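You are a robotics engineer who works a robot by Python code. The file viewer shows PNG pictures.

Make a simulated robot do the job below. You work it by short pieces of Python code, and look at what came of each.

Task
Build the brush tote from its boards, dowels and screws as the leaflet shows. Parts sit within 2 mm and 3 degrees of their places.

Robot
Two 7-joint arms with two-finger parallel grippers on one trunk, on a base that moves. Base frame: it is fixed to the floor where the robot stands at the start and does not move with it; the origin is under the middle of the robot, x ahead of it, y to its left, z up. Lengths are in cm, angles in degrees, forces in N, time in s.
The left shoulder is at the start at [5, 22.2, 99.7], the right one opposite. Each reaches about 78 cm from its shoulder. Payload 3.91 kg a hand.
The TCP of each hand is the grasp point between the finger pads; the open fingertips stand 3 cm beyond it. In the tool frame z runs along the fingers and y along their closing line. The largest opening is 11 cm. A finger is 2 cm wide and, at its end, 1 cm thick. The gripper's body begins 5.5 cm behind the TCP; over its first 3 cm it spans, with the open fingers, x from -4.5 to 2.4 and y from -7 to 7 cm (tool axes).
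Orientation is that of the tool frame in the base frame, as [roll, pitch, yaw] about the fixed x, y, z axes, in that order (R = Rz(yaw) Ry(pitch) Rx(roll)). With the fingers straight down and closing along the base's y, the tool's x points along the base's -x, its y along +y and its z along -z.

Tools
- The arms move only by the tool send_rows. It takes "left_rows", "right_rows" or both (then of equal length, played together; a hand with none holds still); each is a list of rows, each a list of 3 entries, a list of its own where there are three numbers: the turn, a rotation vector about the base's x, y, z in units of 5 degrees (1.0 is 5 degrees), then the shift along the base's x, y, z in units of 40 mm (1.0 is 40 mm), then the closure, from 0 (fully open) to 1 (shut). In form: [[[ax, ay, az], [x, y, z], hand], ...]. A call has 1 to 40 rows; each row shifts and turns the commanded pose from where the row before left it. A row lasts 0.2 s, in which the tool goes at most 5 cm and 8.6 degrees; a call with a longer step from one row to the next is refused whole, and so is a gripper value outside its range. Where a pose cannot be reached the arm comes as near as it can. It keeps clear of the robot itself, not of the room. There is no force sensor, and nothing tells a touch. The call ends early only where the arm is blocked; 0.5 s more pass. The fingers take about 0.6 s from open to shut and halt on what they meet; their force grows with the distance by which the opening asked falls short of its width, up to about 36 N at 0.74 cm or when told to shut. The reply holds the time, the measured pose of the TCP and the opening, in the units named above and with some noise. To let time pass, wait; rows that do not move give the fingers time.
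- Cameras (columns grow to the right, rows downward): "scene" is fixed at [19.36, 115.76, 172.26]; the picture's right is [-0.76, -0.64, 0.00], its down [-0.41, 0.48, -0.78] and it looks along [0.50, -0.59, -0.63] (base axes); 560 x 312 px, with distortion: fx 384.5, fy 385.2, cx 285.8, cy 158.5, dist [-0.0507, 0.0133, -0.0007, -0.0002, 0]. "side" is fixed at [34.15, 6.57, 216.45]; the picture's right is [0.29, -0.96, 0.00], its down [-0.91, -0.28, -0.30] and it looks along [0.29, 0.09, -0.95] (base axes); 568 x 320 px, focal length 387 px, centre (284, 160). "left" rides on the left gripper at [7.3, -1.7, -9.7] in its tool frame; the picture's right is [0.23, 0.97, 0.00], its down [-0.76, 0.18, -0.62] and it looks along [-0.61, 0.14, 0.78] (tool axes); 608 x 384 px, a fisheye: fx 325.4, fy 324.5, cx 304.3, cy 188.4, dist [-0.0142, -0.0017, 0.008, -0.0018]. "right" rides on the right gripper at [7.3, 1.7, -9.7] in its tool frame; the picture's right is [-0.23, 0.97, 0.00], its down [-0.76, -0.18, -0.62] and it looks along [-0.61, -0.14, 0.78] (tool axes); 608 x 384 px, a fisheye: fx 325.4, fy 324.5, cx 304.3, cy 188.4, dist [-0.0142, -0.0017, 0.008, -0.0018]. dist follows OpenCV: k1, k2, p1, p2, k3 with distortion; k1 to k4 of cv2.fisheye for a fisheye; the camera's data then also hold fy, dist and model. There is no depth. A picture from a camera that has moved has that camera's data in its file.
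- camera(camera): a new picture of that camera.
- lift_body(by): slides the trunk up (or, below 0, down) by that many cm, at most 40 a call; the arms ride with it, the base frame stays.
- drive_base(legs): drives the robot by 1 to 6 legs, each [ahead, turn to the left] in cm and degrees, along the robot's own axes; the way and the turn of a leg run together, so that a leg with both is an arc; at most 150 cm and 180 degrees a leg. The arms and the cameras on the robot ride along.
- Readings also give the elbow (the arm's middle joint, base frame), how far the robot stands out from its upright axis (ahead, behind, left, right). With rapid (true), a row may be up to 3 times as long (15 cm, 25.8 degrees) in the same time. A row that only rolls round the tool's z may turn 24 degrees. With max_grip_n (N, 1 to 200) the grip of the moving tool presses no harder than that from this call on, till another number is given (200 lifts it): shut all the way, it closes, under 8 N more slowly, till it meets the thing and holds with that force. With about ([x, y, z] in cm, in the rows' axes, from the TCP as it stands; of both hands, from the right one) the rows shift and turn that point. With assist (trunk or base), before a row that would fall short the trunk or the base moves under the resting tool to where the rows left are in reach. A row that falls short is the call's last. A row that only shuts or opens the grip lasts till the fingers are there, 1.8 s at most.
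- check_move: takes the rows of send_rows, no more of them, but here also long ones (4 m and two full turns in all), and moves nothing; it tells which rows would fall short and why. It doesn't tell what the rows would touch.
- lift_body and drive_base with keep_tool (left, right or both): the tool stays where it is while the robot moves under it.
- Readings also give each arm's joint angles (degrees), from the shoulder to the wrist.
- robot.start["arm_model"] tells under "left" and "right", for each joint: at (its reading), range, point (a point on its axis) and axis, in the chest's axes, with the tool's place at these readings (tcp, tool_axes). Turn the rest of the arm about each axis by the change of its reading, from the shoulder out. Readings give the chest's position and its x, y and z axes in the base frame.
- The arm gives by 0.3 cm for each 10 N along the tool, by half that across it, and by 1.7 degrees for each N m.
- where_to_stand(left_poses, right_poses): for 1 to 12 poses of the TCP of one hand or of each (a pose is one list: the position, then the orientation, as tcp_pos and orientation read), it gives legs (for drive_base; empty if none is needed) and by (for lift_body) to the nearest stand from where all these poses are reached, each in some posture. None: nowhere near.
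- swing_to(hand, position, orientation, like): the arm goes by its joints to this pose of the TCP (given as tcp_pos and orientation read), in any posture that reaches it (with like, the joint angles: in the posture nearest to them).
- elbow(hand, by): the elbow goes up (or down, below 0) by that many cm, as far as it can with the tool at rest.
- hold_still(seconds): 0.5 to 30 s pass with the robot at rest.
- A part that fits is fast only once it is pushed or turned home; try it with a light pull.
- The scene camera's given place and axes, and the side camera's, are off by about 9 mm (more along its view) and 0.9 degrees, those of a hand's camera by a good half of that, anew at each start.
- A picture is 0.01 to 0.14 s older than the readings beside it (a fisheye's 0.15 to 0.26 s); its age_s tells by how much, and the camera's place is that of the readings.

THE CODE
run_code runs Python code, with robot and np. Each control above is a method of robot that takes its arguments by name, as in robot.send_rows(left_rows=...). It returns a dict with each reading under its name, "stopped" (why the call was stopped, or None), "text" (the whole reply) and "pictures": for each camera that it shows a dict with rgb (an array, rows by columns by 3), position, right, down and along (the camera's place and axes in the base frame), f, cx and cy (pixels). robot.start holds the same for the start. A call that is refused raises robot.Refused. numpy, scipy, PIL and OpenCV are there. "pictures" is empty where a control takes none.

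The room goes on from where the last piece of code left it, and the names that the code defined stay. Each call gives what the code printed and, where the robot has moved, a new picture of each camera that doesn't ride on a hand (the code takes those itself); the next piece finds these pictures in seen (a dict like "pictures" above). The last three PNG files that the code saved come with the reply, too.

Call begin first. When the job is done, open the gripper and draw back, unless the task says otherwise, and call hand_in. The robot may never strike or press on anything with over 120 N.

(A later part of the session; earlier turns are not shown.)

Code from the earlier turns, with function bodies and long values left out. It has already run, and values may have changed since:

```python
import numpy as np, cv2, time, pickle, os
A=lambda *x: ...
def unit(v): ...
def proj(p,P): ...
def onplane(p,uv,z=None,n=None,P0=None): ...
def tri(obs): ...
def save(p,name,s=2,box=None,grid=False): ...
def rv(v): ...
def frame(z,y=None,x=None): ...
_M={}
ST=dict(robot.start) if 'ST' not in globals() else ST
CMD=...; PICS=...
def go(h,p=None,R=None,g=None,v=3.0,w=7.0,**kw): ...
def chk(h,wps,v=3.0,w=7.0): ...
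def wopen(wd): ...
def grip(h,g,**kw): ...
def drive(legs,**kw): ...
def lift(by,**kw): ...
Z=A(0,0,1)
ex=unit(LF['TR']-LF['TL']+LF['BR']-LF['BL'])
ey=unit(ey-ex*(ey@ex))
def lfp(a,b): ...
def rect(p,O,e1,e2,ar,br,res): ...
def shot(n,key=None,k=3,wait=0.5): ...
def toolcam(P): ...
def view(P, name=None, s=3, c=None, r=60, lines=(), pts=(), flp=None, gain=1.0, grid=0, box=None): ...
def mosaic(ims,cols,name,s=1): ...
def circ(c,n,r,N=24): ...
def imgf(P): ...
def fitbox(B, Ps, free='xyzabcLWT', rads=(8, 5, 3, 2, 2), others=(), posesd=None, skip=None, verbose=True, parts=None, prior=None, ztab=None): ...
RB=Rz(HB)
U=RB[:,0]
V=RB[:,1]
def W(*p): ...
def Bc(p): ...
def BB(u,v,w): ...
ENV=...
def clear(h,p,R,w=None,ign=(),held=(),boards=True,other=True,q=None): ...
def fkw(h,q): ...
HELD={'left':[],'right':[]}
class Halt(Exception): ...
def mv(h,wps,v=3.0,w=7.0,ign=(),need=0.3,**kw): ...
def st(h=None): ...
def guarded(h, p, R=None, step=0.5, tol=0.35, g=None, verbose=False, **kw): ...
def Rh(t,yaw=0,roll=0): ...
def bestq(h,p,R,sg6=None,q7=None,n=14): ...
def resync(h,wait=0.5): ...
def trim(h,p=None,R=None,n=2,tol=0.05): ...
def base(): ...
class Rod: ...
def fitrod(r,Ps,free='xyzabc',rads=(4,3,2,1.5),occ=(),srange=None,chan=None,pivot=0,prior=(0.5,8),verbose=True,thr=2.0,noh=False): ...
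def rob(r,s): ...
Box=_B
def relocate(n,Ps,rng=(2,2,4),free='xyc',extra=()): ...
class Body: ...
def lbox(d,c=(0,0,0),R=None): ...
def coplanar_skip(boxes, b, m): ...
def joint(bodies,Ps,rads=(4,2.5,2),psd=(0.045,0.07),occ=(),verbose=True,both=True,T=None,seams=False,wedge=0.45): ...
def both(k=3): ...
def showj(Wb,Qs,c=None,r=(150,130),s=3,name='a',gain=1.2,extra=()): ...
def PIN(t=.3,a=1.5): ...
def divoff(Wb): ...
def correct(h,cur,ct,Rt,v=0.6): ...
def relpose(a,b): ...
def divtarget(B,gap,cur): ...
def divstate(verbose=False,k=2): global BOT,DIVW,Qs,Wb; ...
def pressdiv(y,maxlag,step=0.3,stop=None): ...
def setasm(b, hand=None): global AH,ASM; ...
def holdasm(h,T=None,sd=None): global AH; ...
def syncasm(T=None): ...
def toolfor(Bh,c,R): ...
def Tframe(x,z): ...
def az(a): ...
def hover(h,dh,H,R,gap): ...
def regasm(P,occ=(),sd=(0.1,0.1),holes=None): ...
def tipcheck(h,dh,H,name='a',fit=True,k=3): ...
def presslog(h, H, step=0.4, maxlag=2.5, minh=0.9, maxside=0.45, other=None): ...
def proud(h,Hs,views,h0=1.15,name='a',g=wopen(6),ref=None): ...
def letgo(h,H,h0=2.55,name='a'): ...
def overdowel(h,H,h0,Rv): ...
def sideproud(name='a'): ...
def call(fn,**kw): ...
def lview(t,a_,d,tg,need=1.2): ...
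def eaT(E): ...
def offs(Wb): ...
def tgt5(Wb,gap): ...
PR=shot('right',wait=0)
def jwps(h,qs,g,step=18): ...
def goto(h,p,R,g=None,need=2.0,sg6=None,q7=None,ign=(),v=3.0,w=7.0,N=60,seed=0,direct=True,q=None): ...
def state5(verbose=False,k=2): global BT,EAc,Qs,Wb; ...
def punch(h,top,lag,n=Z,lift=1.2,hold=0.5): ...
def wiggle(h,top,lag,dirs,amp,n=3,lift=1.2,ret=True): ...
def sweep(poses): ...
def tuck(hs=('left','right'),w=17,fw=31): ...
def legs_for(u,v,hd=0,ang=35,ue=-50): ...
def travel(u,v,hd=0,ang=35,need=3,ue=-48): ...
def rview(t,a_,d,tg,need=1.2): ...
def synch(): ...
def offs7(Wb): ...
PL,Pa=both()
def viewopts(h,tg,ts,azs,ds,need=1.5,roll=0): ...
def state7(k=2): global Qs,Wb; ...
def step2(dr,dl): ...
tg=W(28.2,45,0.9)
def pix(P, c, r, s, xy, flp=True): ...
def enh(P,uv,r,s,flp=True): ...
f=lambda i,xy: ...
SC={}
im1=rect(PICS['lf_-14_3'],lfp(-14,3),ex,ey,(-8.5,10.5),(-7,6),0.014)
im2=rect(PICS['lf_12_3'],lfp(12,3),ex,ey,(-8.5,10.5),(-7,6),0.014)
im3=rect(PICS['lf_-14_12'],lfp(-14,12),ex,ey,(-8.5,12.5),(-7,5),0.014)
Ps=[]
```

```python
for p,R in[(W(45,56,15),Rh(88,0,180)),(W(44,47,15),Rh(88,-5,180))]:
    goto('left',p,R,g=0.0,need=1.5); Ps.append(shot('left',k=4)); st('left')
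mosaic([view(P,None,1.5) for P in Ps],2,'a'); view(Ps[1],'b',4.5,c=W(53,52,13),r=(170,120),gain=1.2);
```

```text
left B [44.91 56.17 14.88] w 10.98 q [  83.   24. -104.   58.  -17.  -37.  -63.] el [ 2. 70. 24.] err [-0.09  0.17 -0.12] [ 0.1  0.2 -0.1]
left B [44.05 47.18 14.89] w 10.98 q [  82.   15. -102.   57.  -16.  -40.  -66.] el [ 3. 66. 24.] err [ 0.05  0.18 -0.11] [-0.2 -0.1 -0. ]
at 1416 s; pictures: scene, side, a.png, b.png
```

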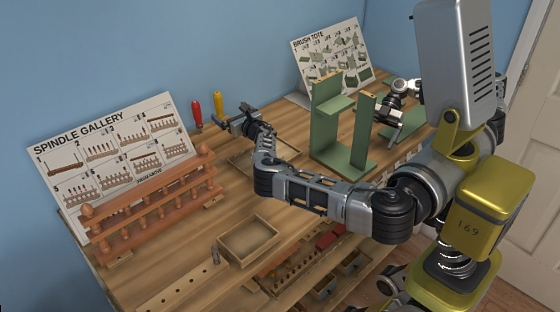

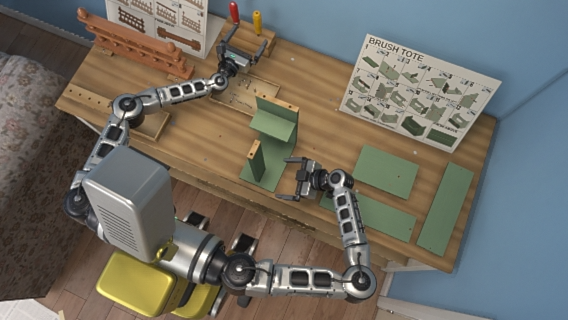

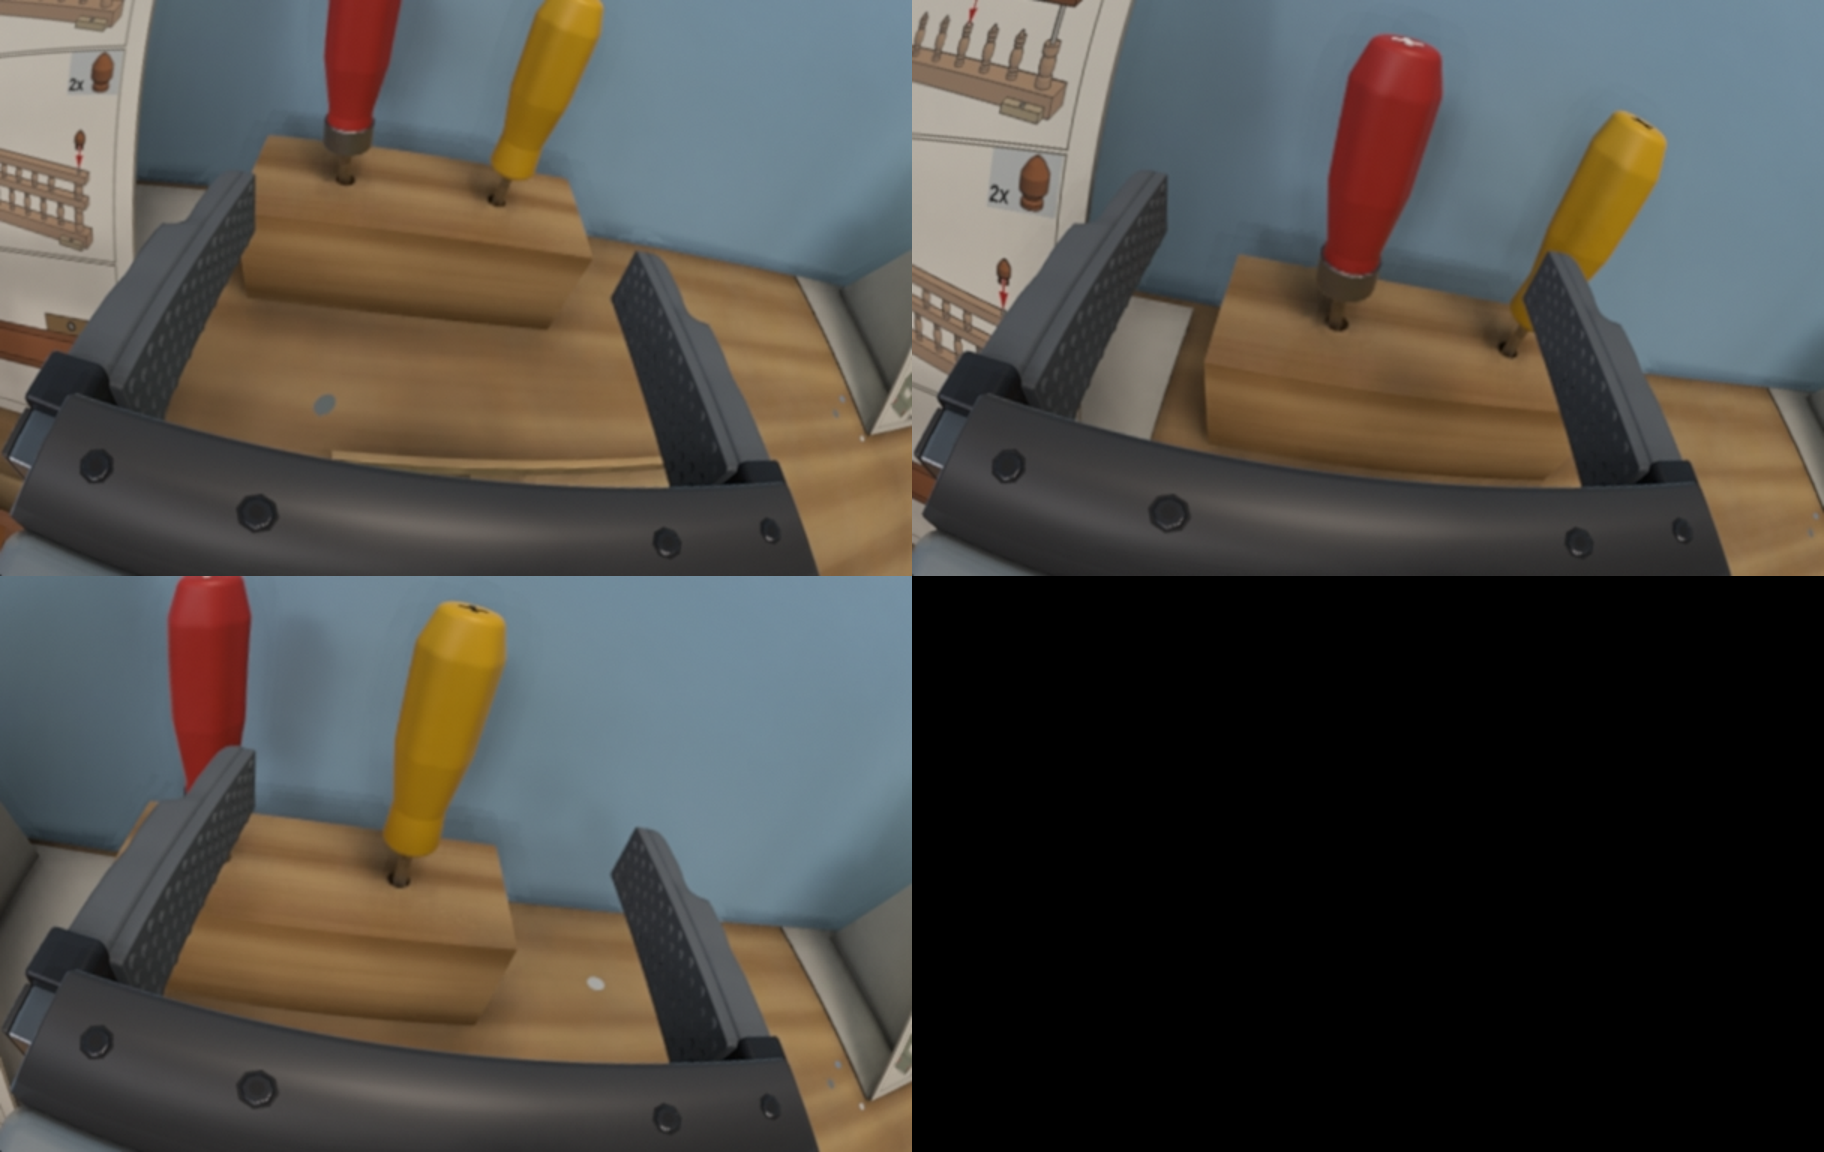

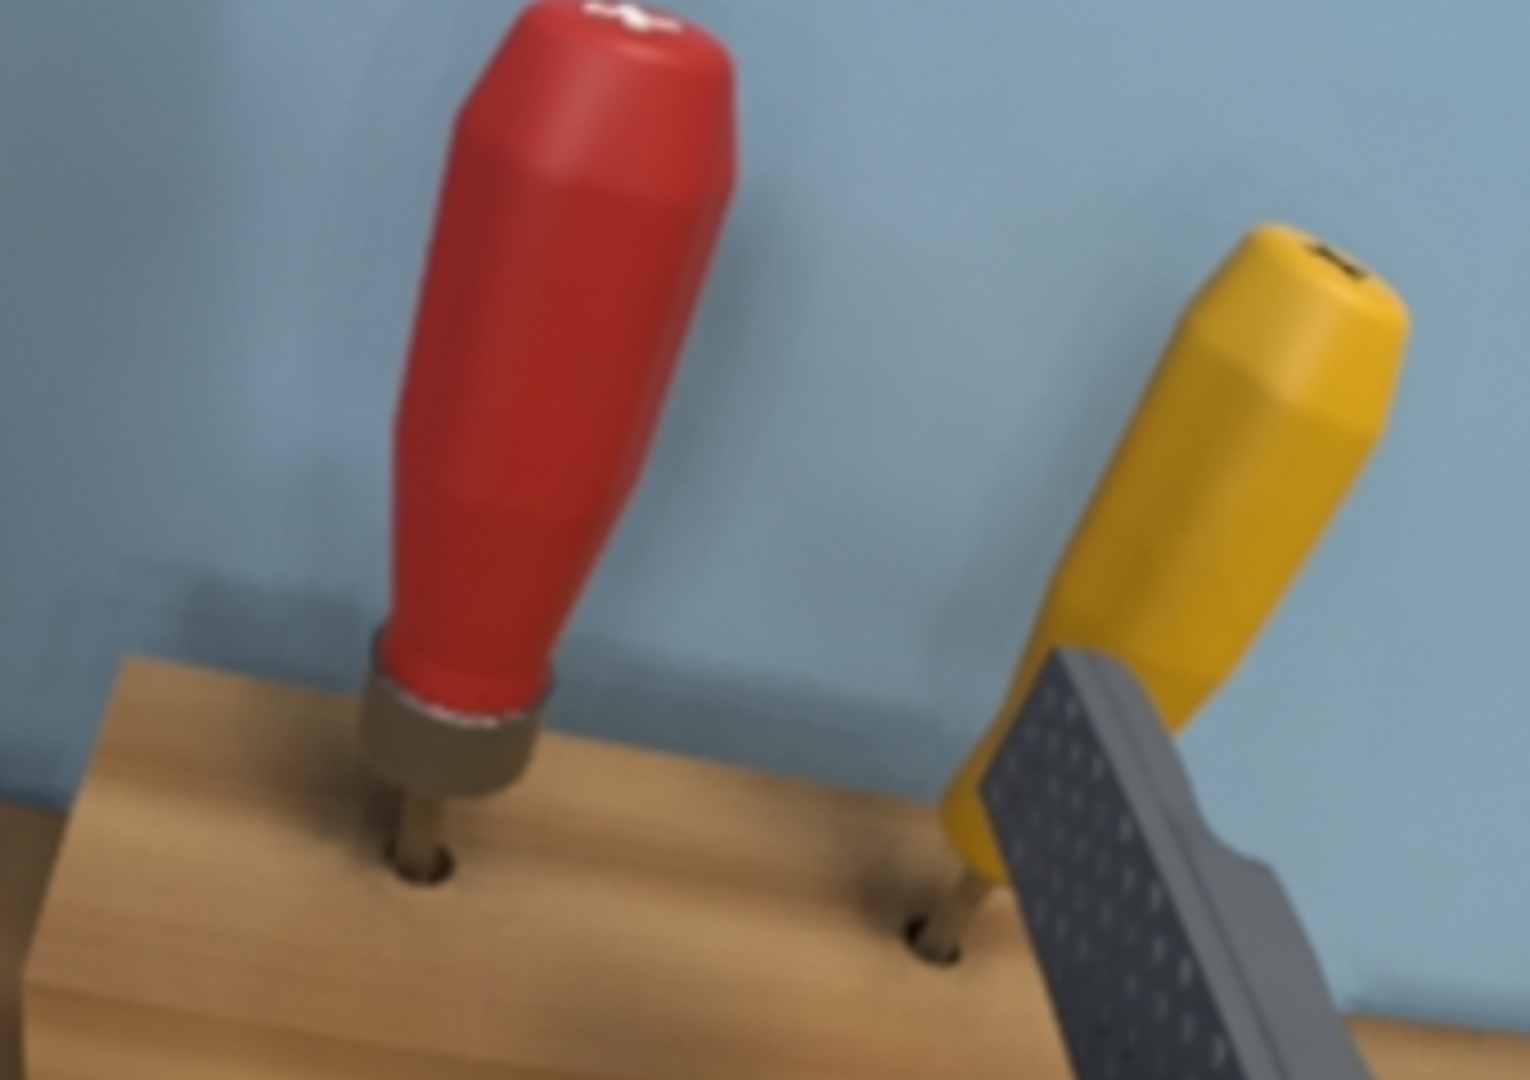

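```python
for p,R in[(W(47,55,24),Rh(78,0,180)),(W(47,51,22),Rh(88,8,180))]:
    try: goto('left',p,R,g=0.0,need=1.0); Ps.append(shot('left',k=4)); st('left')
    except Halt as e_: print(e_)
mosaic([view(P,None,5,c=W(53,52,18),r=(170,90)) for P in Ps[3:]],1,'a')
```

```text
left B [47.01 55.11 23.93] w 10.98 q [  99.   20. -111.   53.   25.  -30.  -92.] el [ 3. 68. 32.] err [ 0.01  0.11 -0.07] [-0.  -0.5 -0.1]
end poses too tight -0.4 (('fing', 'drivers'), np.float64(-0.100599367456355))
at 1418 s; pictures: scene, side, a.png
```

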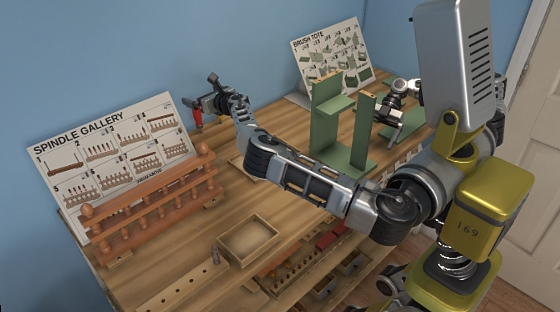

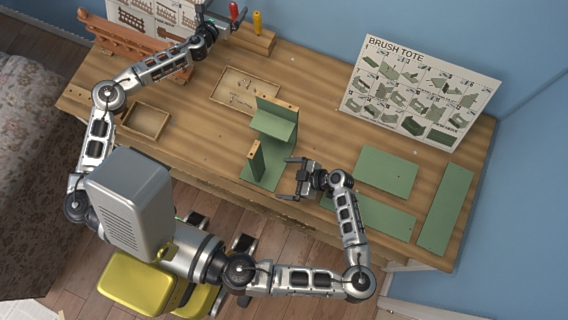

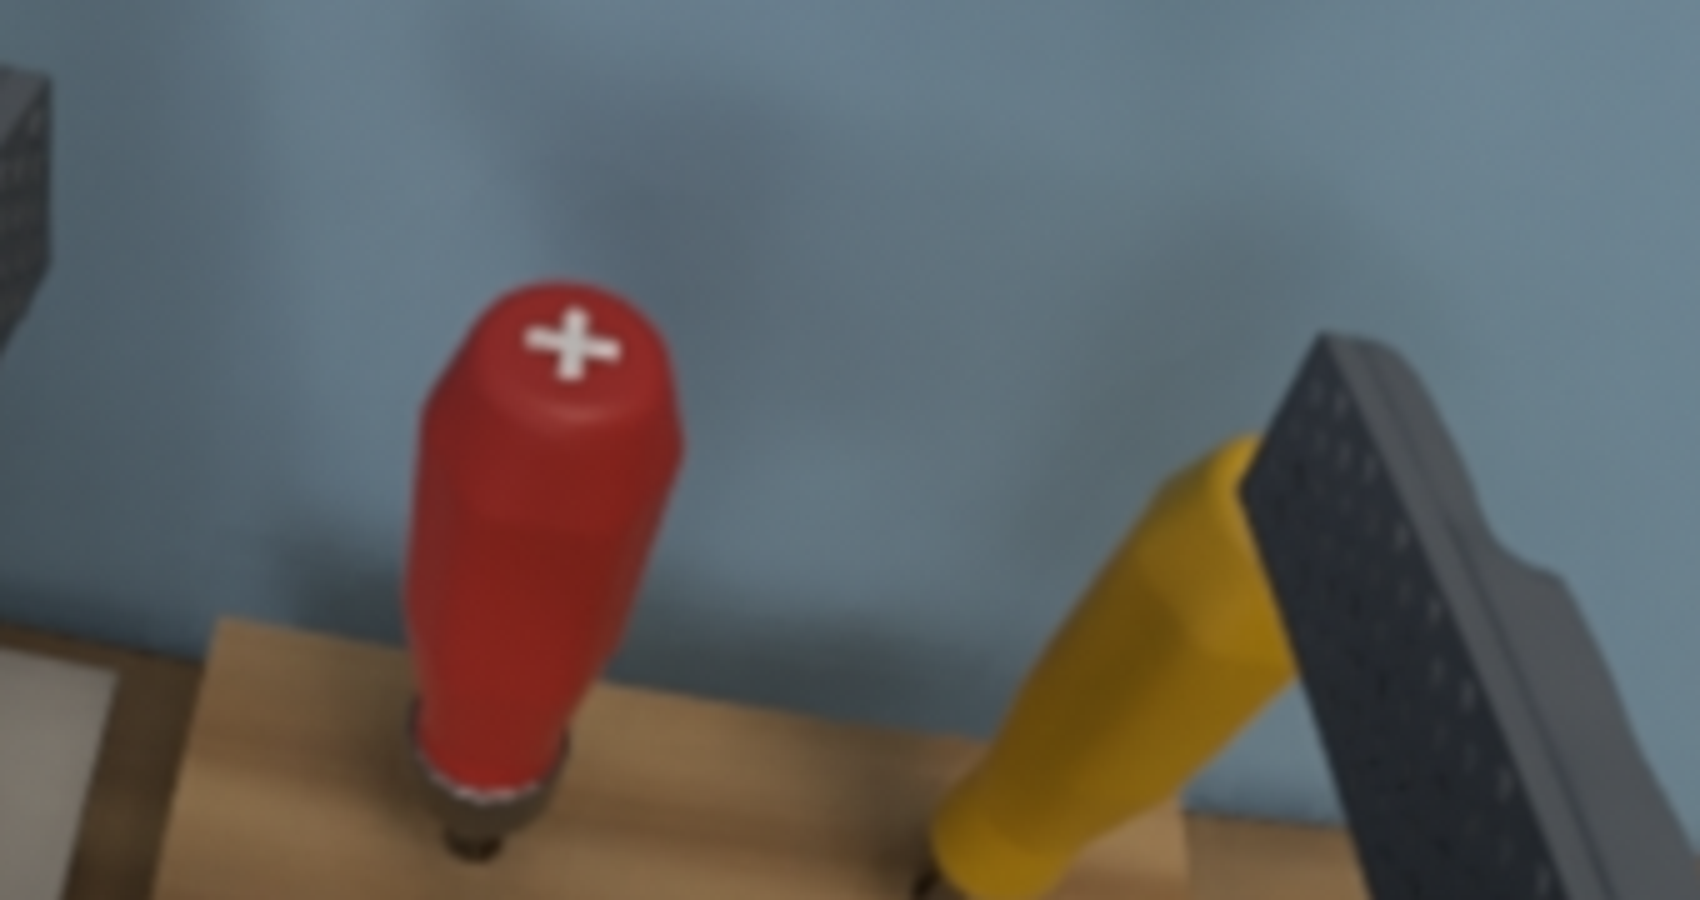

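```python
f1=lambda xy:pix(Ps[1],W(53,52,13),(170,120),4.5,xy,False); f3=lambda xy:pix(Ps[3],W(53,52,18),(170,90),5,xy,False); fm=lambda xy,o=(0,0):(A(xy)-A(o)+.5)/1.5-.5
cap,e1=tri([(Ps[1],f1((632,17))),(Ps[3],f3((573,344)))]); print('cap',Bc(cap).round(2),e1)
hol,e2=tri([(Ps[1],f1((420,860))),(Ps[0],fm((345,178))),(Ps[3],f3((474,838)))]); print('hole',Bc(hol).round(2),e2)
hy,e3=tri([(Ps[1],f1((932,940))),(Ps[2],fm((399,878),(0,576))),(Ps[0],fm((497,199)))]); print('yellow hole',Bc(hy).round(2),e3)
ax=unit(hol-cap); print('axis',(ax@RB).round(3))
def onaxis(P,uv,c,a):
    n=P['position']-c; n=unit(n-a*(n@a)); X=onplane(P,uv,n=n,P0=c)[0]-c; return round(X@a,2),round(np.linalg.norm(X-a*(X@a)),2)
for nm,xy in[('cap edge L',(520,8)),('cap edge R',(732,62)),('prism top L',(456,122)),('prism top R',(738,178)),('prism bot L',(394,435)),('prism bot R',(640,475)),('neck L',(390,612)),('neck R',(552,645)),('collar top L',(372,640)),('collar top R',(553,675)),('collar bot L',(360,722)),('collar bot R',(535,755)),('shaft L',(402,810)),('shaft R',(443,815)),('hole L',(386,855)),('hole R',(455,865))]:
    print(nm,onaxis(Ps[1],f1(xy),cap,ax))
blk=fitbox(ENV['stand'],Ps[:3],'xyzcLWT',rads=(10,6,3,2),verbose=True); print(Bc(blk.c),blk.d)
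mosaic([view(P,None,1.5,lines=blk.lines(P)+[[cap,hol]]) for P in Ps],2,'a')
```

```text
cap [52.64 55.75 19.43] [0.2, 0.17]
hole [52.12 55.53  7.05] [2.08, 1.3, 0.43]
yellow hole [52.04 47.06  7.14] [1.89, 0.25, 1.44]
axis [-0.04 -0.02 -1.  ]
cap edge L (np.float64(0.2), np.float64(1.18))
cap edge R (np.float64(0.21), np.float64(1.17))
prism top L (np.float64(1.65), np.float64(1.59))
prism top R (np.float64(1.49), np.float64(1.59))
prism bot L (np.float64(5.73), np.float64(1.56))
prism bot R (np.float64(5.46), np.float64(1.49))
neck L (np.float64(8.32), np.float64(1.17))
neck R (np.float64(8.22), np.float64(1.02))
collar top L (np.float64(8.83), np.float64(1.33))
collar top R (np.float64(8.69), np.float64(1.15))
collar bot L (np.float64(10.26), np.float64(1.28))
collar bot R (np.float64(10.1), np.float64(1.22))
shaft L (np.float64(11.68), np.float64(0.43))
shaft R (np.float64(11.59), np.float64(0.17))
hole L (np.float64(12.64), np.float64(0.52))
hole R (np.float64(12.51), np.float64(0.53))
Box(c=[112.84  46.32  90.06], rv=[ 0.    0.   -5.94], d=[ 8.27 19.76  6.8 ]) n [126, 49, 68] med 0.09 sd [0.09 0.02 0.09 0.17 0.07 0.07 0.04]
[52.37 51.93  4.06] [ 8.27 19.76  6.8 ]
at 1418 s; pictures: a.png
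```

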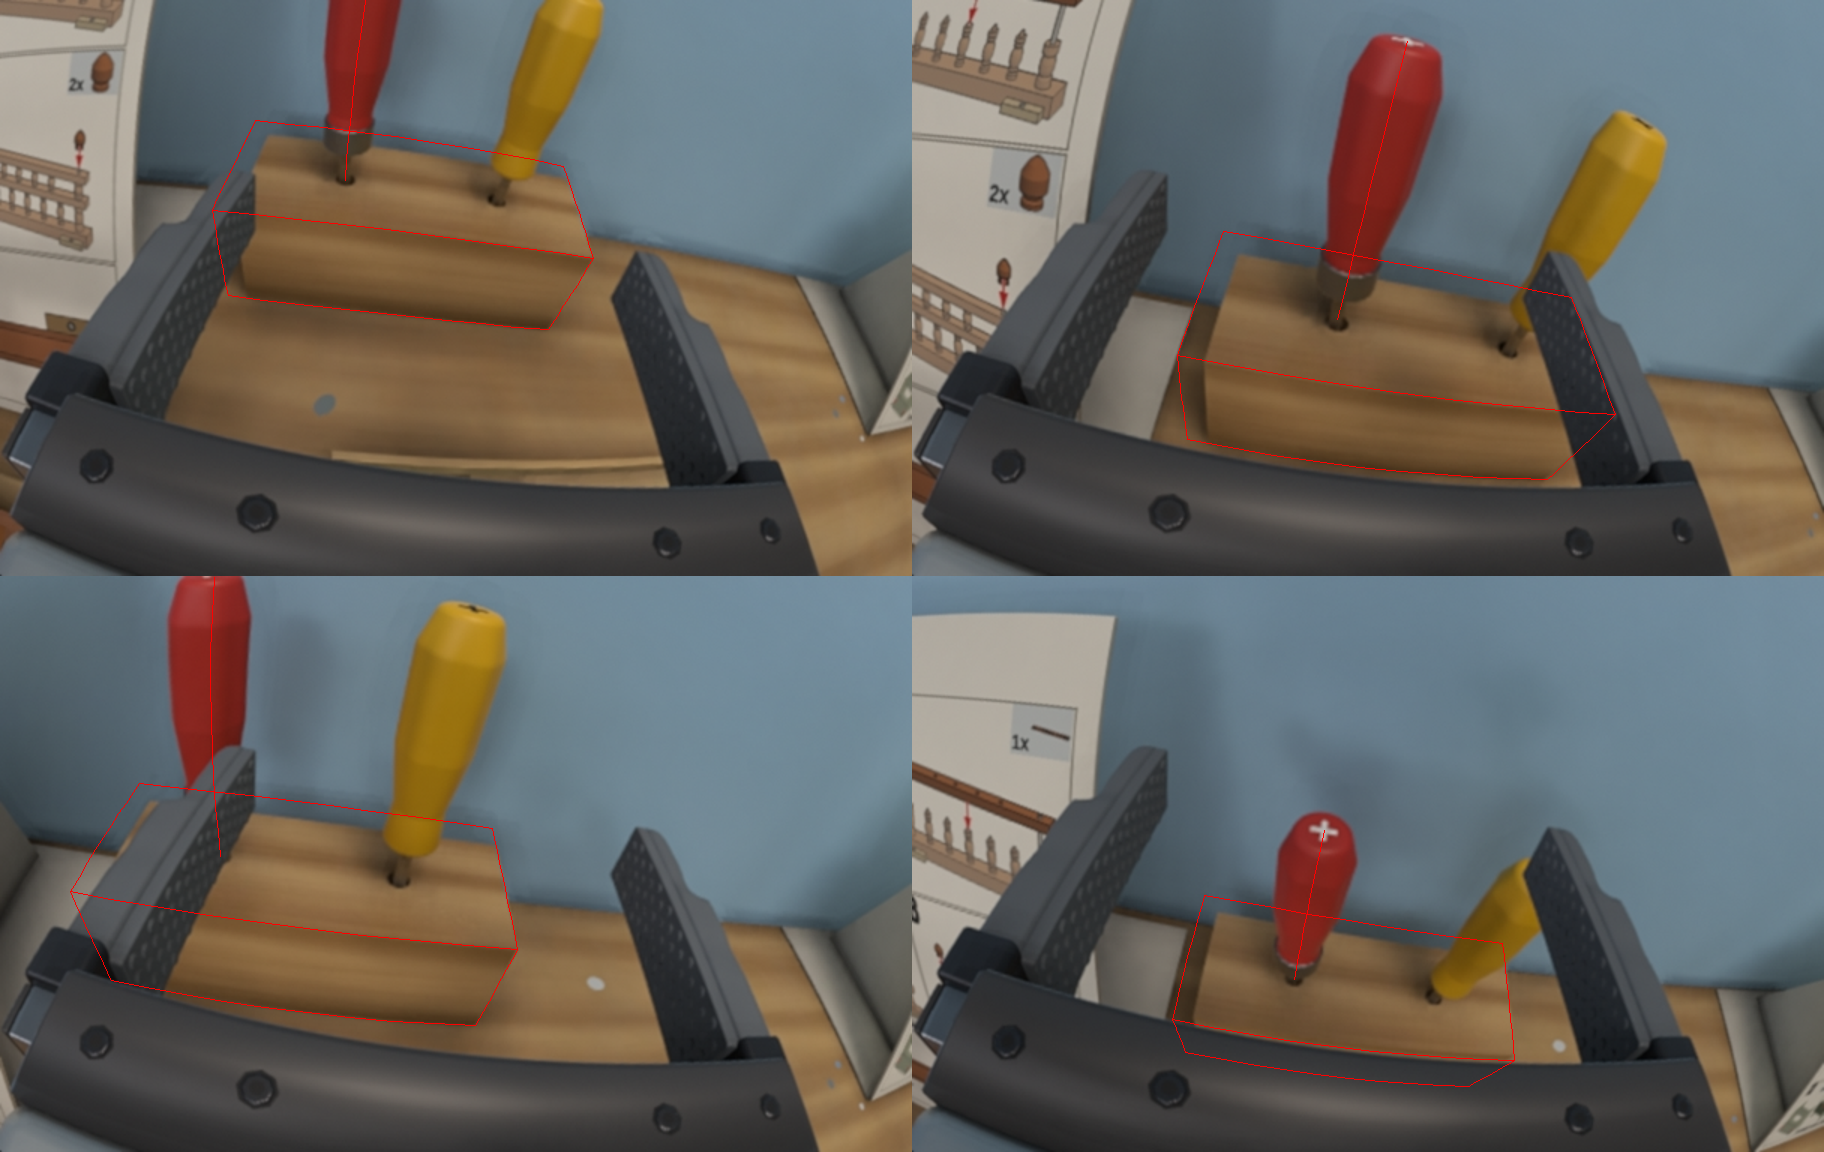

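```python
ENV['stand']=BB((48.6,56),(42.0,60.8),(0,7.2)); del ENV['drivers']; ENV['yellow']=BB((50.3,54.3),(44.7,48.9),(7,19.8))
HOLE_D=W(52.2,55.54,7.05); CAP0=cap.copy(); AX0=unit(HOLE_D-cap)
HPROF=[(0,0.95),(0.2,1.17),(1.55,1.5),(5.6,1.5),(8.25,1.1)]
Rg=frame(U,x=-AX0); Rg=frame(Rg[:,2]-AX0*(Rg[:,2]@AX0),x=-AX0); pg=cap+AX0*3.6-Rg[:,2]*0.5
mv('left',[(W(43,55.7,20),None,wopen(6)),(pg-Rg[:,2]*7,Rg),(pg-Rg[:,2]*5,Rg,None,1.0)],need=1.0); trim('left')
P=shot('left'); r=fitrod(Rod(cap,AX0,HPROF),[P],'y',rads=(4,3,2),prior=(0.3,2),srange=(0.5,8)); print(((r.c-cap)@RB).round(2))
pg=pg+V*((r.c-cap)@V)
guarded('left',pg,step=1.0,verbose=True); trim('left',n=1); st('left')
P=shot('left'); view(P,'a',2,lines=[r.line(P)])
```

```text
Rod(c=[113.5   50.2  105.43], a=[-0.04 -0.01 -1.  ]) n [116] med 0.53 
[-0.01  0.1   0.  ]
  contact: step 5/6 lag [-0.05, -0.13, -0.08, -0.01, 0.38]
left B [50.9  55.76 15.92] w 6.0 q [  80.   -0. -102.    8.  -37.  -13.  -41.] el [ 3. 58. 22.] err [-0.28 -0.01  0.04] [0.  0.1 0.4]
at 1427 s; pictures: scene, side, a.png
```

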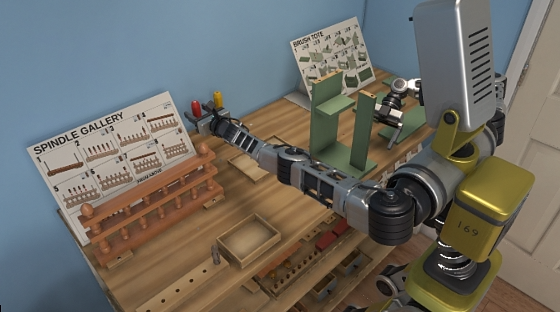

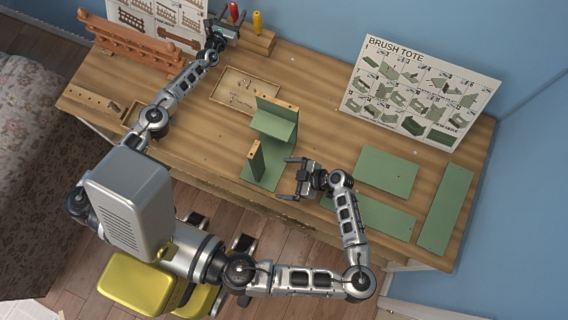

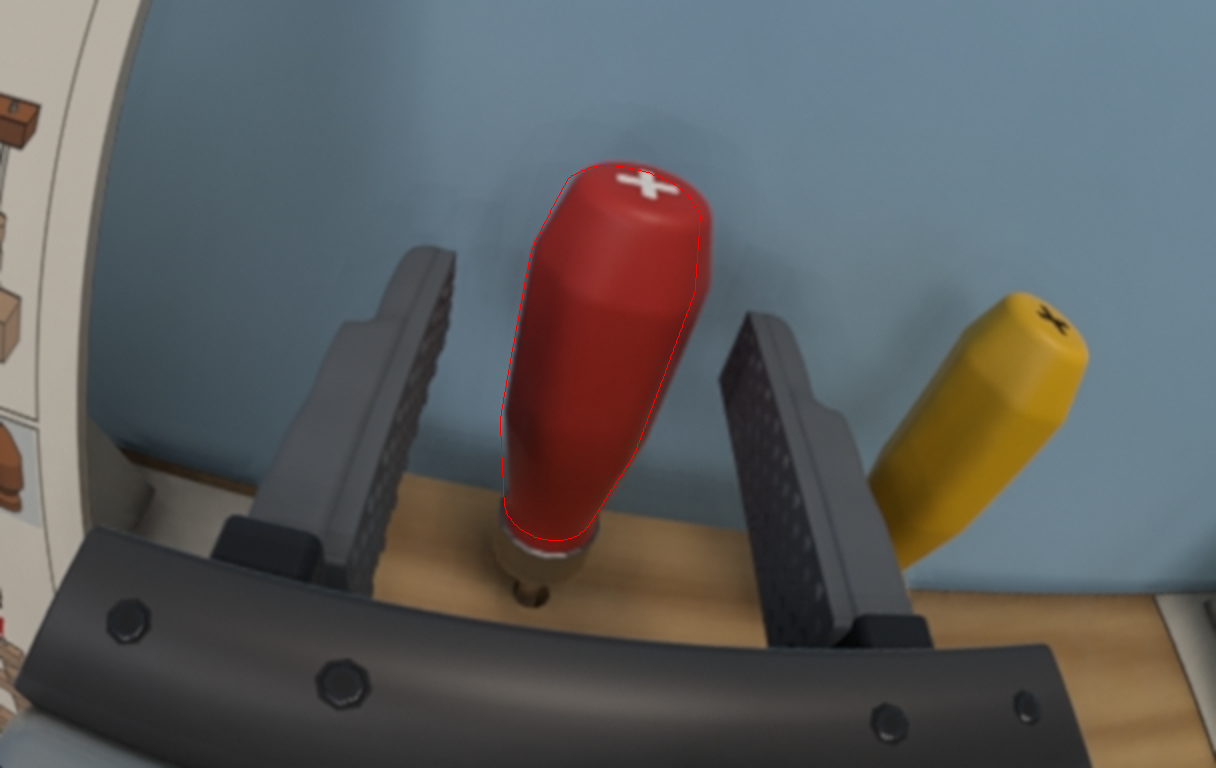

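```python
resync('left'); go('left',pg-Rg[:,2]*7,Rg,v=1.5)
resync('right',0); mv('right',[(CMD['right'][0]+Z*6-V*4,None)],need=1)
lift(-8,keep_tool='both'); resync('left'); resync('right',0); st()
pg=cap+AX0*3.6-Rg[:,2]*1.0; print(chk('left',[(pg,Rg,None),(pg-AX0*9,Rg,None)]))
mv('left',[(pg-Rg[:,2]*4,Rg,None,1.0)]); trim('left'); guarded('left',pg,step=1.0,verbose=True); trim('left',n=1); st('left')
P=shot('left'); HPROF=[(0,0.9),(0.2,1.17),(1.55,1.57),(5.6,1.55),(8.25,1.1)]; r=fitrod(Rod(cap,AX0,HPROF),[P],'yz',rads=(4,3,2),prior=(0.3,2),srange=(0.0,8)); print(((r.c-cap)@RB).round(2)); view(P,'a',2,lines=[r.line(P)]);
```

```text
chest [28.86, 40.68, 106.09] [-30.1, 18.2]
left B [44.93 55.74 15.93] w 6.0 q [ 88.  27. -93.  64.  -2. -37. -85.] el [ 2. 72. 19.] err [-0.12 -0.   -0.12] [ 0. -0. -0.]
right B [ 6.28 11.75 15.31] w 11.0 q [ 90.  78. -79. 102. 146. -86. -73.] el [-18. -13.  21.] err [ 0.09  0.01 -0.06] [0.  0.1 0.1]
every row is in reach
  lag [0.03, 0.12, -0.06, 0.1]
left B [51.51 55.6  15.74] w 6.0 q [ 87.   5. -91.  20.  -6. -14. -82.] el [ 4. 61. 18.] err [-0.   -0.09 -0.12] [0.  0.1 0.1]
Rod(c=[113.5   50.08 105.45], a=[-0.04 -0.01 -1.  ]) n [199] med 0.47 
[ 0.   -0.01  0.02]
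at 1439 s; pictures: scene, side, a.png
```

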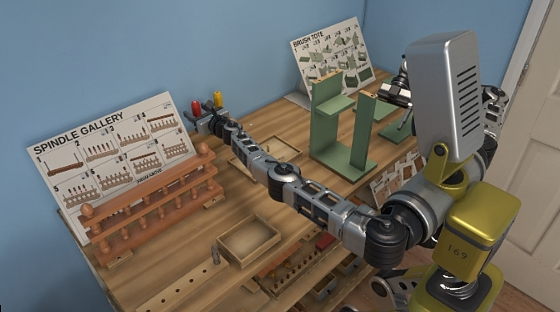

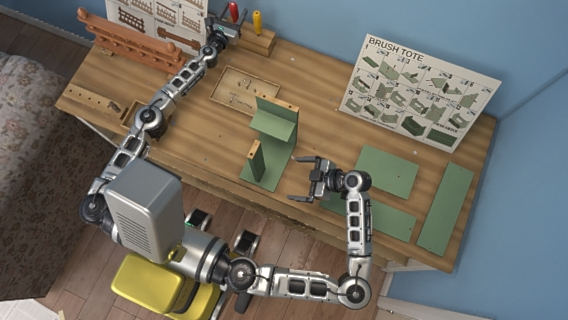

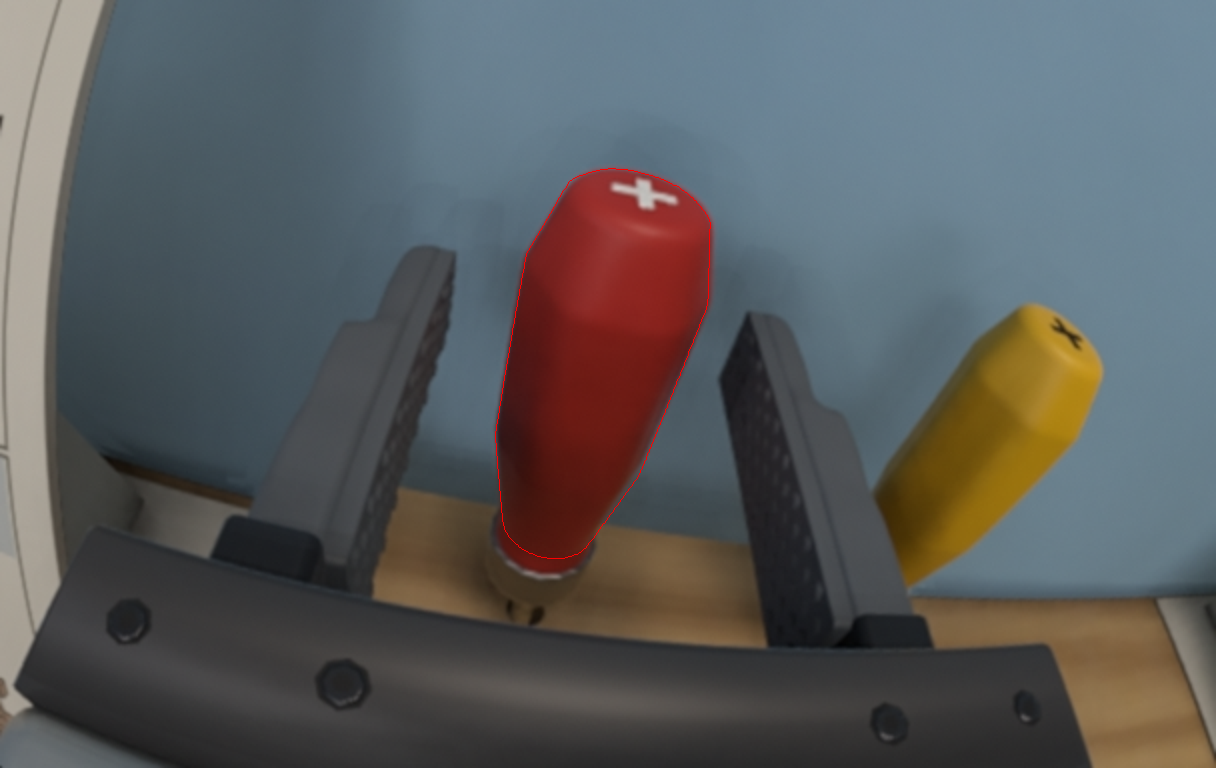

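```python
grip('left',wopen(3.7)); grip('left',1.0,max_grip_n=14); grip('left',1.0,max_grip_n=200); print(ST['left_grip_width'])
P=shot('left'); GD0=P['tool']; DH=Rod(cap,AX0,HPROF).inv(*GD0); DH.c[1]=0; T=toolcam(P); DH=fitrod(DH,[T],'xy',rads=(3,2),prior=(0.1,1),srange=(0,8))
ims=[view(T,None,1.5,lines=[DH.line(T)])]
ok=guarded('left',CMD['left'][0]-AX0*4,step=1.0,tol=0.3,verbose=True)
if ok:
    go('left',CMD['left'][0]-AX0*5,v=1.2); P=shot('left'); PICS['drv_out']=P; ims.append(view(P,None,1.5))
    go('left',CMD['left'][0]-U*6,v=1.5); P=shot('left'); PICS['drv_hole']=P; ims.append(view(P,None,1.5,lines=[circ(HOLE_D,Z,0.52)]))
mosaic(ims,2,'a'); st('left')
```

```text
3.04
Rod(c=[3.69 0.05 0.98], a=[-1.    0.01 -0.  ]) n [130] med 0.49 
  lag [-0.05, -0.0, 0.08, -0.08]
left B [45.87 55.86 24.77] w 3.03 q [ 98.  25. -95.  59.  15. -34. -97.] el [ 2. 71. 24.] err [ 0.03  0.02 -0.09] [ 0.1 -0.  -0.1]
at 1448 s; pictures: scene, side, a.png
```

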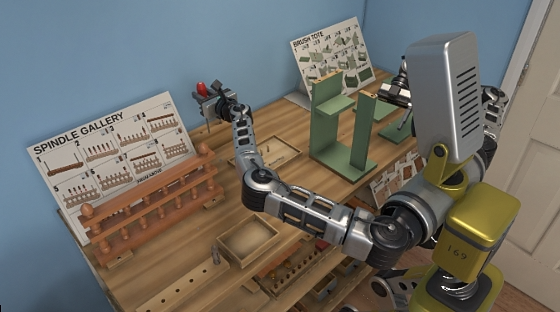

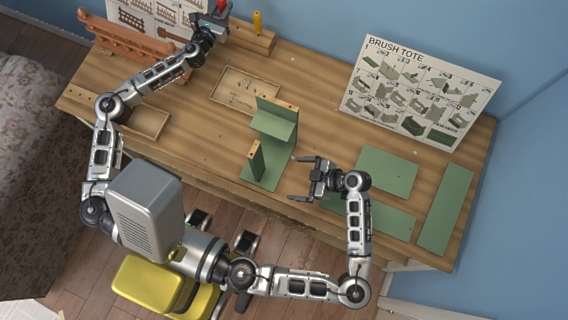

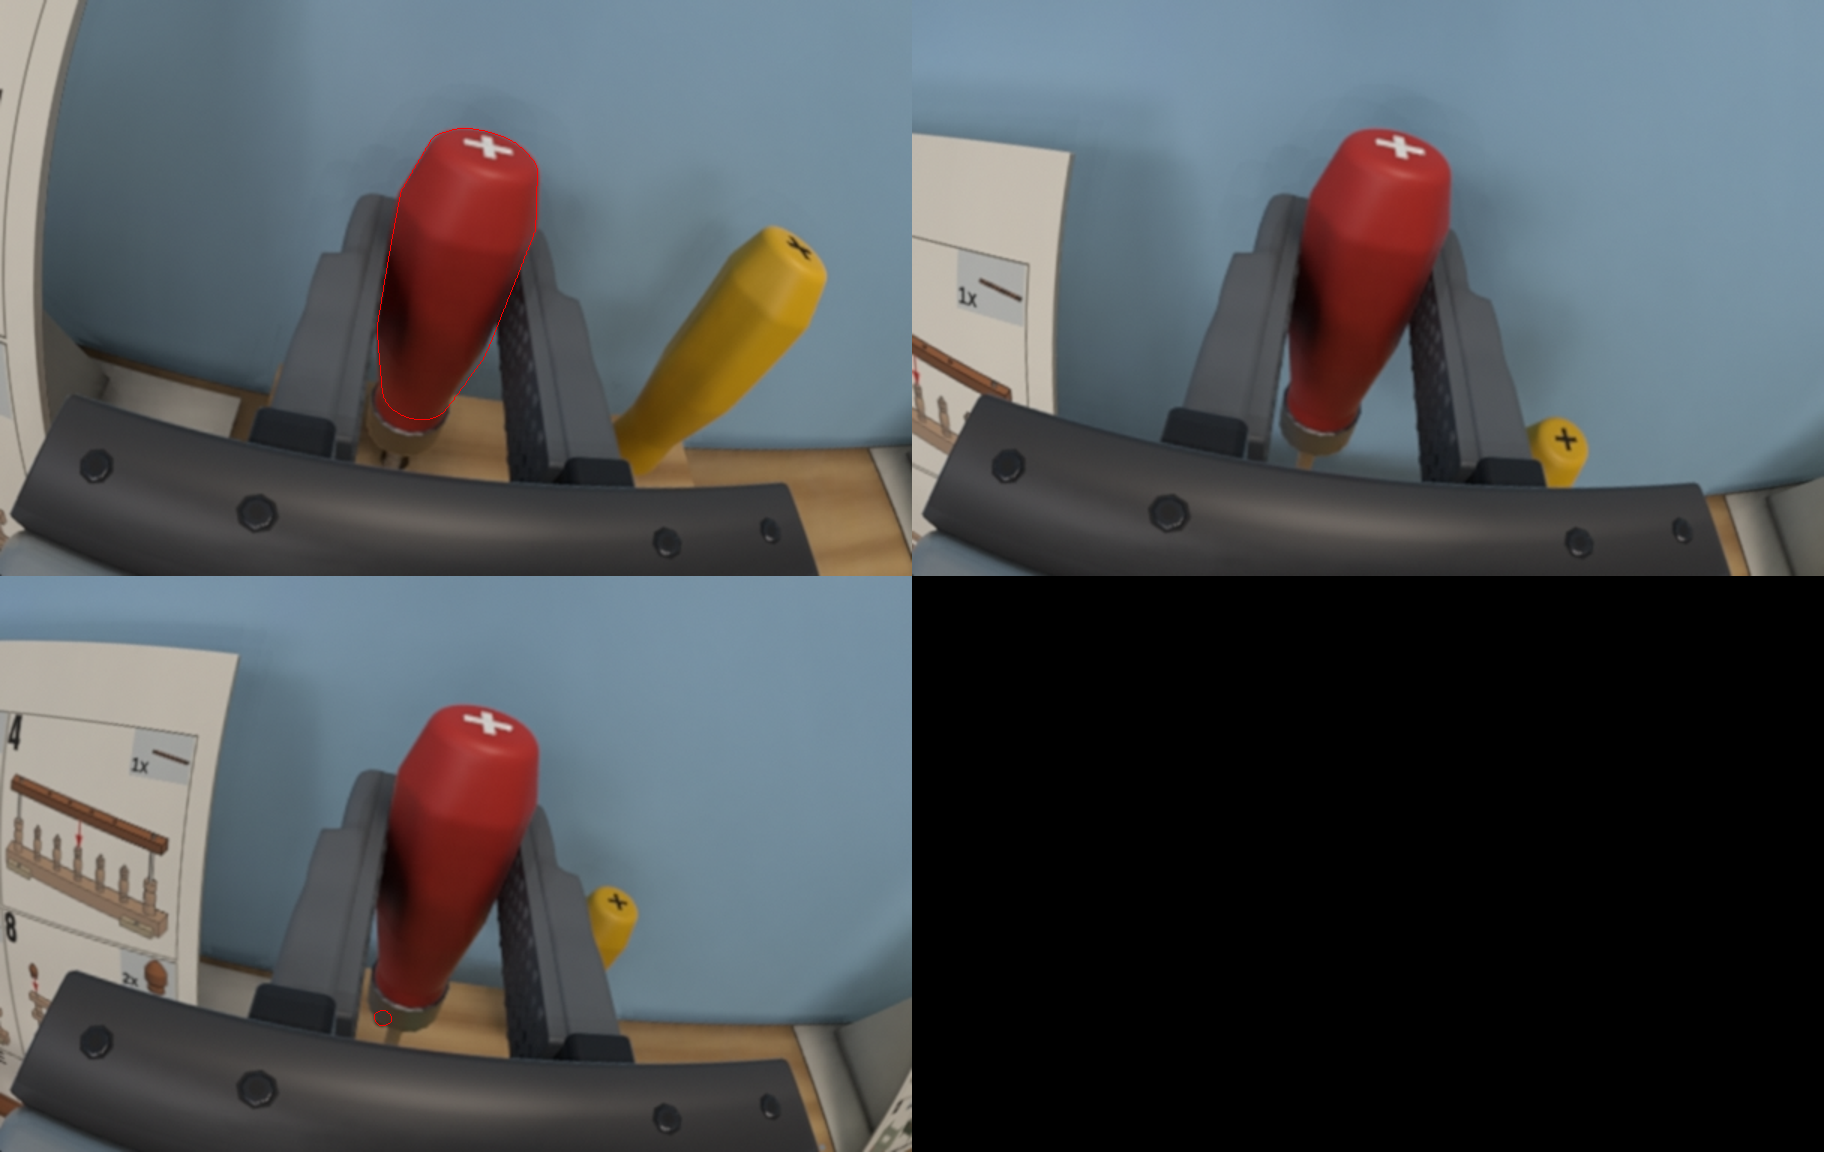

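```python
def drvboxes(r,L=19.3):
    Bm=r.basis(); return [('drvH',Box(r.at(5.1),Bm,(3.1,3.1,10.3))),('drvS',Box(r.at((10.2+L)/2),Bm,(0.7,0.7,L-10.2)))]
HELD['left']=drvboxes(DH)
mv('left',[(W(32,54,26),Rh(88,-5,180)),(W(20,56,26),Rh(88,-30,180))],need=1.5)
lift(12,keep_tool='both'); resync('left'); resync('right',0); st()
def margin(h,q): return np.min(np.minimum(q-_M[h]['rng'][:,0],_M[h]['rng'][:,1]-q))
for (u,v) in[(14,52),(17,55),(12,56)]:
  for a_ in(30,42):
    Rr=Rh(90,a_,180); pr=W(u,v,14)-Rr[:,2]*1.5
    try:
        q=bestq('right',pr,Rr,0); cl=clear('right',pr,Rr,3,other=False,q=q); k=min(cl,key=cl.get); print((u,v),a_,int(margin('right',q)),q.round(0),k,round(cl[k],1),Bc(fkw('right',q)[2][3]).round(0),chk('right',[(pr,Rr,None)])[-150:])
    except Halt as e_: print((u,v),a_,e_)
```

```text
chest [28.94, 40.72, 117.78] [-42.2, 6.1]
left B [20.07 56.02 26.03] w 3.03 q [ 78.  72. -88. 126. -16. -25. -81.] el [-15.  88.  29.] err [ 0.01  0.01 -0.03] [ 0.  -0.1  0. ]
right B [ 6.3  11.76 15.31] w 11.0 q [ 78.  79. -87. 102. 142. -75. -89.] el [-18. -13.  30.] err [ 0.09  0.01 -0.05] [-0.   0.1  0.1]
(14, 52) 30 30 [  65.    7. -103.  106.  -31.  -74.  -82.] ('fore', 'handle') -1.0 [ 1. 14. 19.] every row is in reach
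(14, 52) 42 36 [ 59.  15. -95. 108. -35. -53. -87.] ('fore', 'handle') -1.0 [-1. 10. 16.] every row is in reach
(17, 55) 30 22 [  74.   -0. -109.   96.  -24.  -72.  -72.] ('fore', 'handle') -3.6 [ 3. 18. 23.] every row is in reach
(17, 55) 42 32 [ 63.   9. -96.  98. -33. -50. -82.] ('fore', 'handle') -3.1 [ 1. 13. 18.] every row is in reach
(12, 56) 30 22 [  59.   -0. -100.  101.  -33.  -75.  -87.] ('fore', 'handle') -0.5 [-0. 18. 16.] every row is in reach
(12, 56) 42 28 [  67.    6. -104.  104.  -32.  -62.  -79.] ('fore', 'handle') -1.7 [ 2. 14. 20.] every row is in reach
at 1453 s; pictures: scene, side
```

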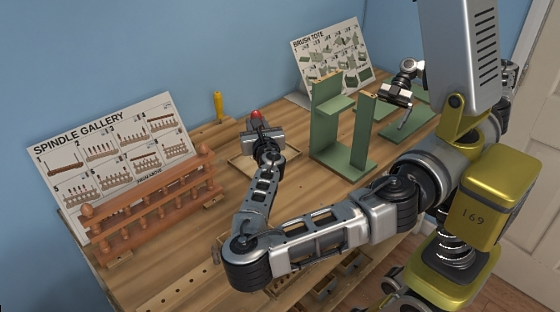

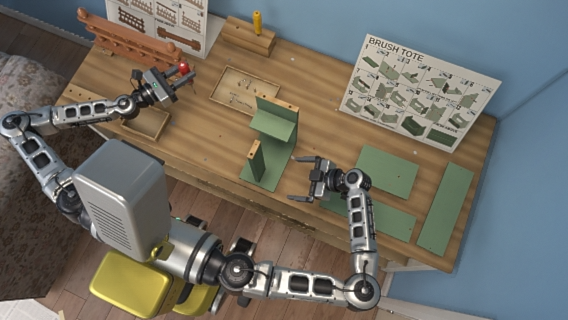

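```python
drive([[-18,0]]); resync('left'); resync('right',0); print(base())
Rl=Rh(90,-50,180); Rl=rv(np.cross(Rl@DH.a,-Z)*57.3)@Rl; capt=W(7,47,28); pl=capt-Rl@DH.c
mv('left',[(pl,Rl)]); st('left')
Rr=Rh(90,50,180); S_HO=13.2; pr=capt-Z*S_HO-Rr[:,2]*1.6
Rv=Rh(100,50,180)
goto('right',pr-Rr[:,2]*10+Z*2,Rv,g=0.0,need=2.5); st('right')
PL,PR=both(4); DW_=DH.tf(*PL['tool'])
view(PR,'a',2.5,lines=[DW_.line(PR),[DW_.at(10),DW_.at(19)]]);
```

```text
base [10.99, 42.82, -6.0] [54.5, 29.3, 56.1, 56.9]
(array([-48.58,  37.91]), np.float64(-0.06184017226209357))
left B [ 6.38 47.96 24.32] w 3.03 q [ 67.  54. -75. 106. -28.   0. -75.] el [-26.  83.  25.] err [-0.05  0.17  0.01] [ 0.2  0.2 -0. ]
Traceback (most recent call last):
  File "code192", line 7, in <module>
    goto('right',pr-Rr[:,2]*10+Z*2,Rv,g=0.0,need=2.5); st('right')
    ~~~~^^^^^^^^^^^^^^^^^^^^^^^^^^^^^^^^^^^^^^^^^^^^^
Halt: no way found (0 checked)
at 1457 s; pictures: scene, side
```

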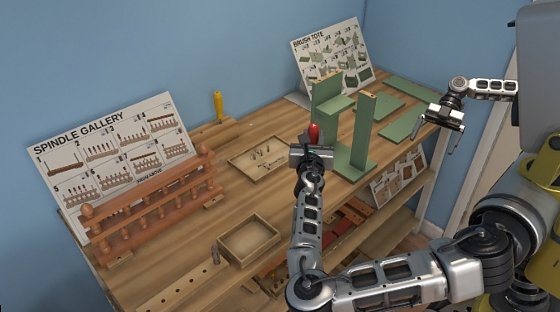

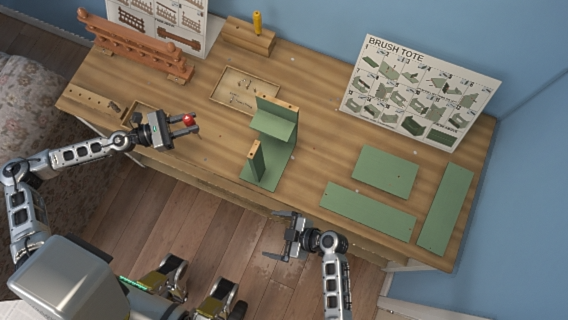

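```python
pv=pr-Rr[:,2]*9+Z*1
cl=clear('right',pv,Rv,11,q=bestq('right',pv,Rv,0)); print(sorted(cl.items(),key=lambda t:t[1])[:4])
goto('right',W(-9,22,18),Rh(90,60,180),g=0.0,need=2.5,sg6=0,N=90); st('right')
goto('right',pv,Rv,g=0.0,need=2.0); st('right')
PL,PR=both(4); DW_=DH.tf(*PL['tool'])
view(PR,'a',2.5,lines=[DW_.line(PR),[DW_.at(10),DW_.at(19)]]);
```

```text
[(('body', 'handle'), np.float64(2.7841750449657607)), (('fing', 'handle'), np.float64(3.6988695496523905)), (('fing', 'other4'), np.float64(3.77176282173706)), (('cam', 'handle'), np.float64(6.656471089910085))]
right B [-8.84 22.   17.89] w 11.0 q [  67.   80.  -96.  125.   40.   24. -152.] el [-37. -13.  29.] err [ 0.16  0.   -0.11] [0.1 0.  0.3]
right B [ 0.44 38.83 15.75] w 11.0 q [ 57.  38. -87. 106. 105.  28. 135.] el [-23.  -1.  18.] err [ 0.26 -0.05 -0.05] [0.1 0.  0.2]
at 1478 s; pictures: scene, side, a.png
```

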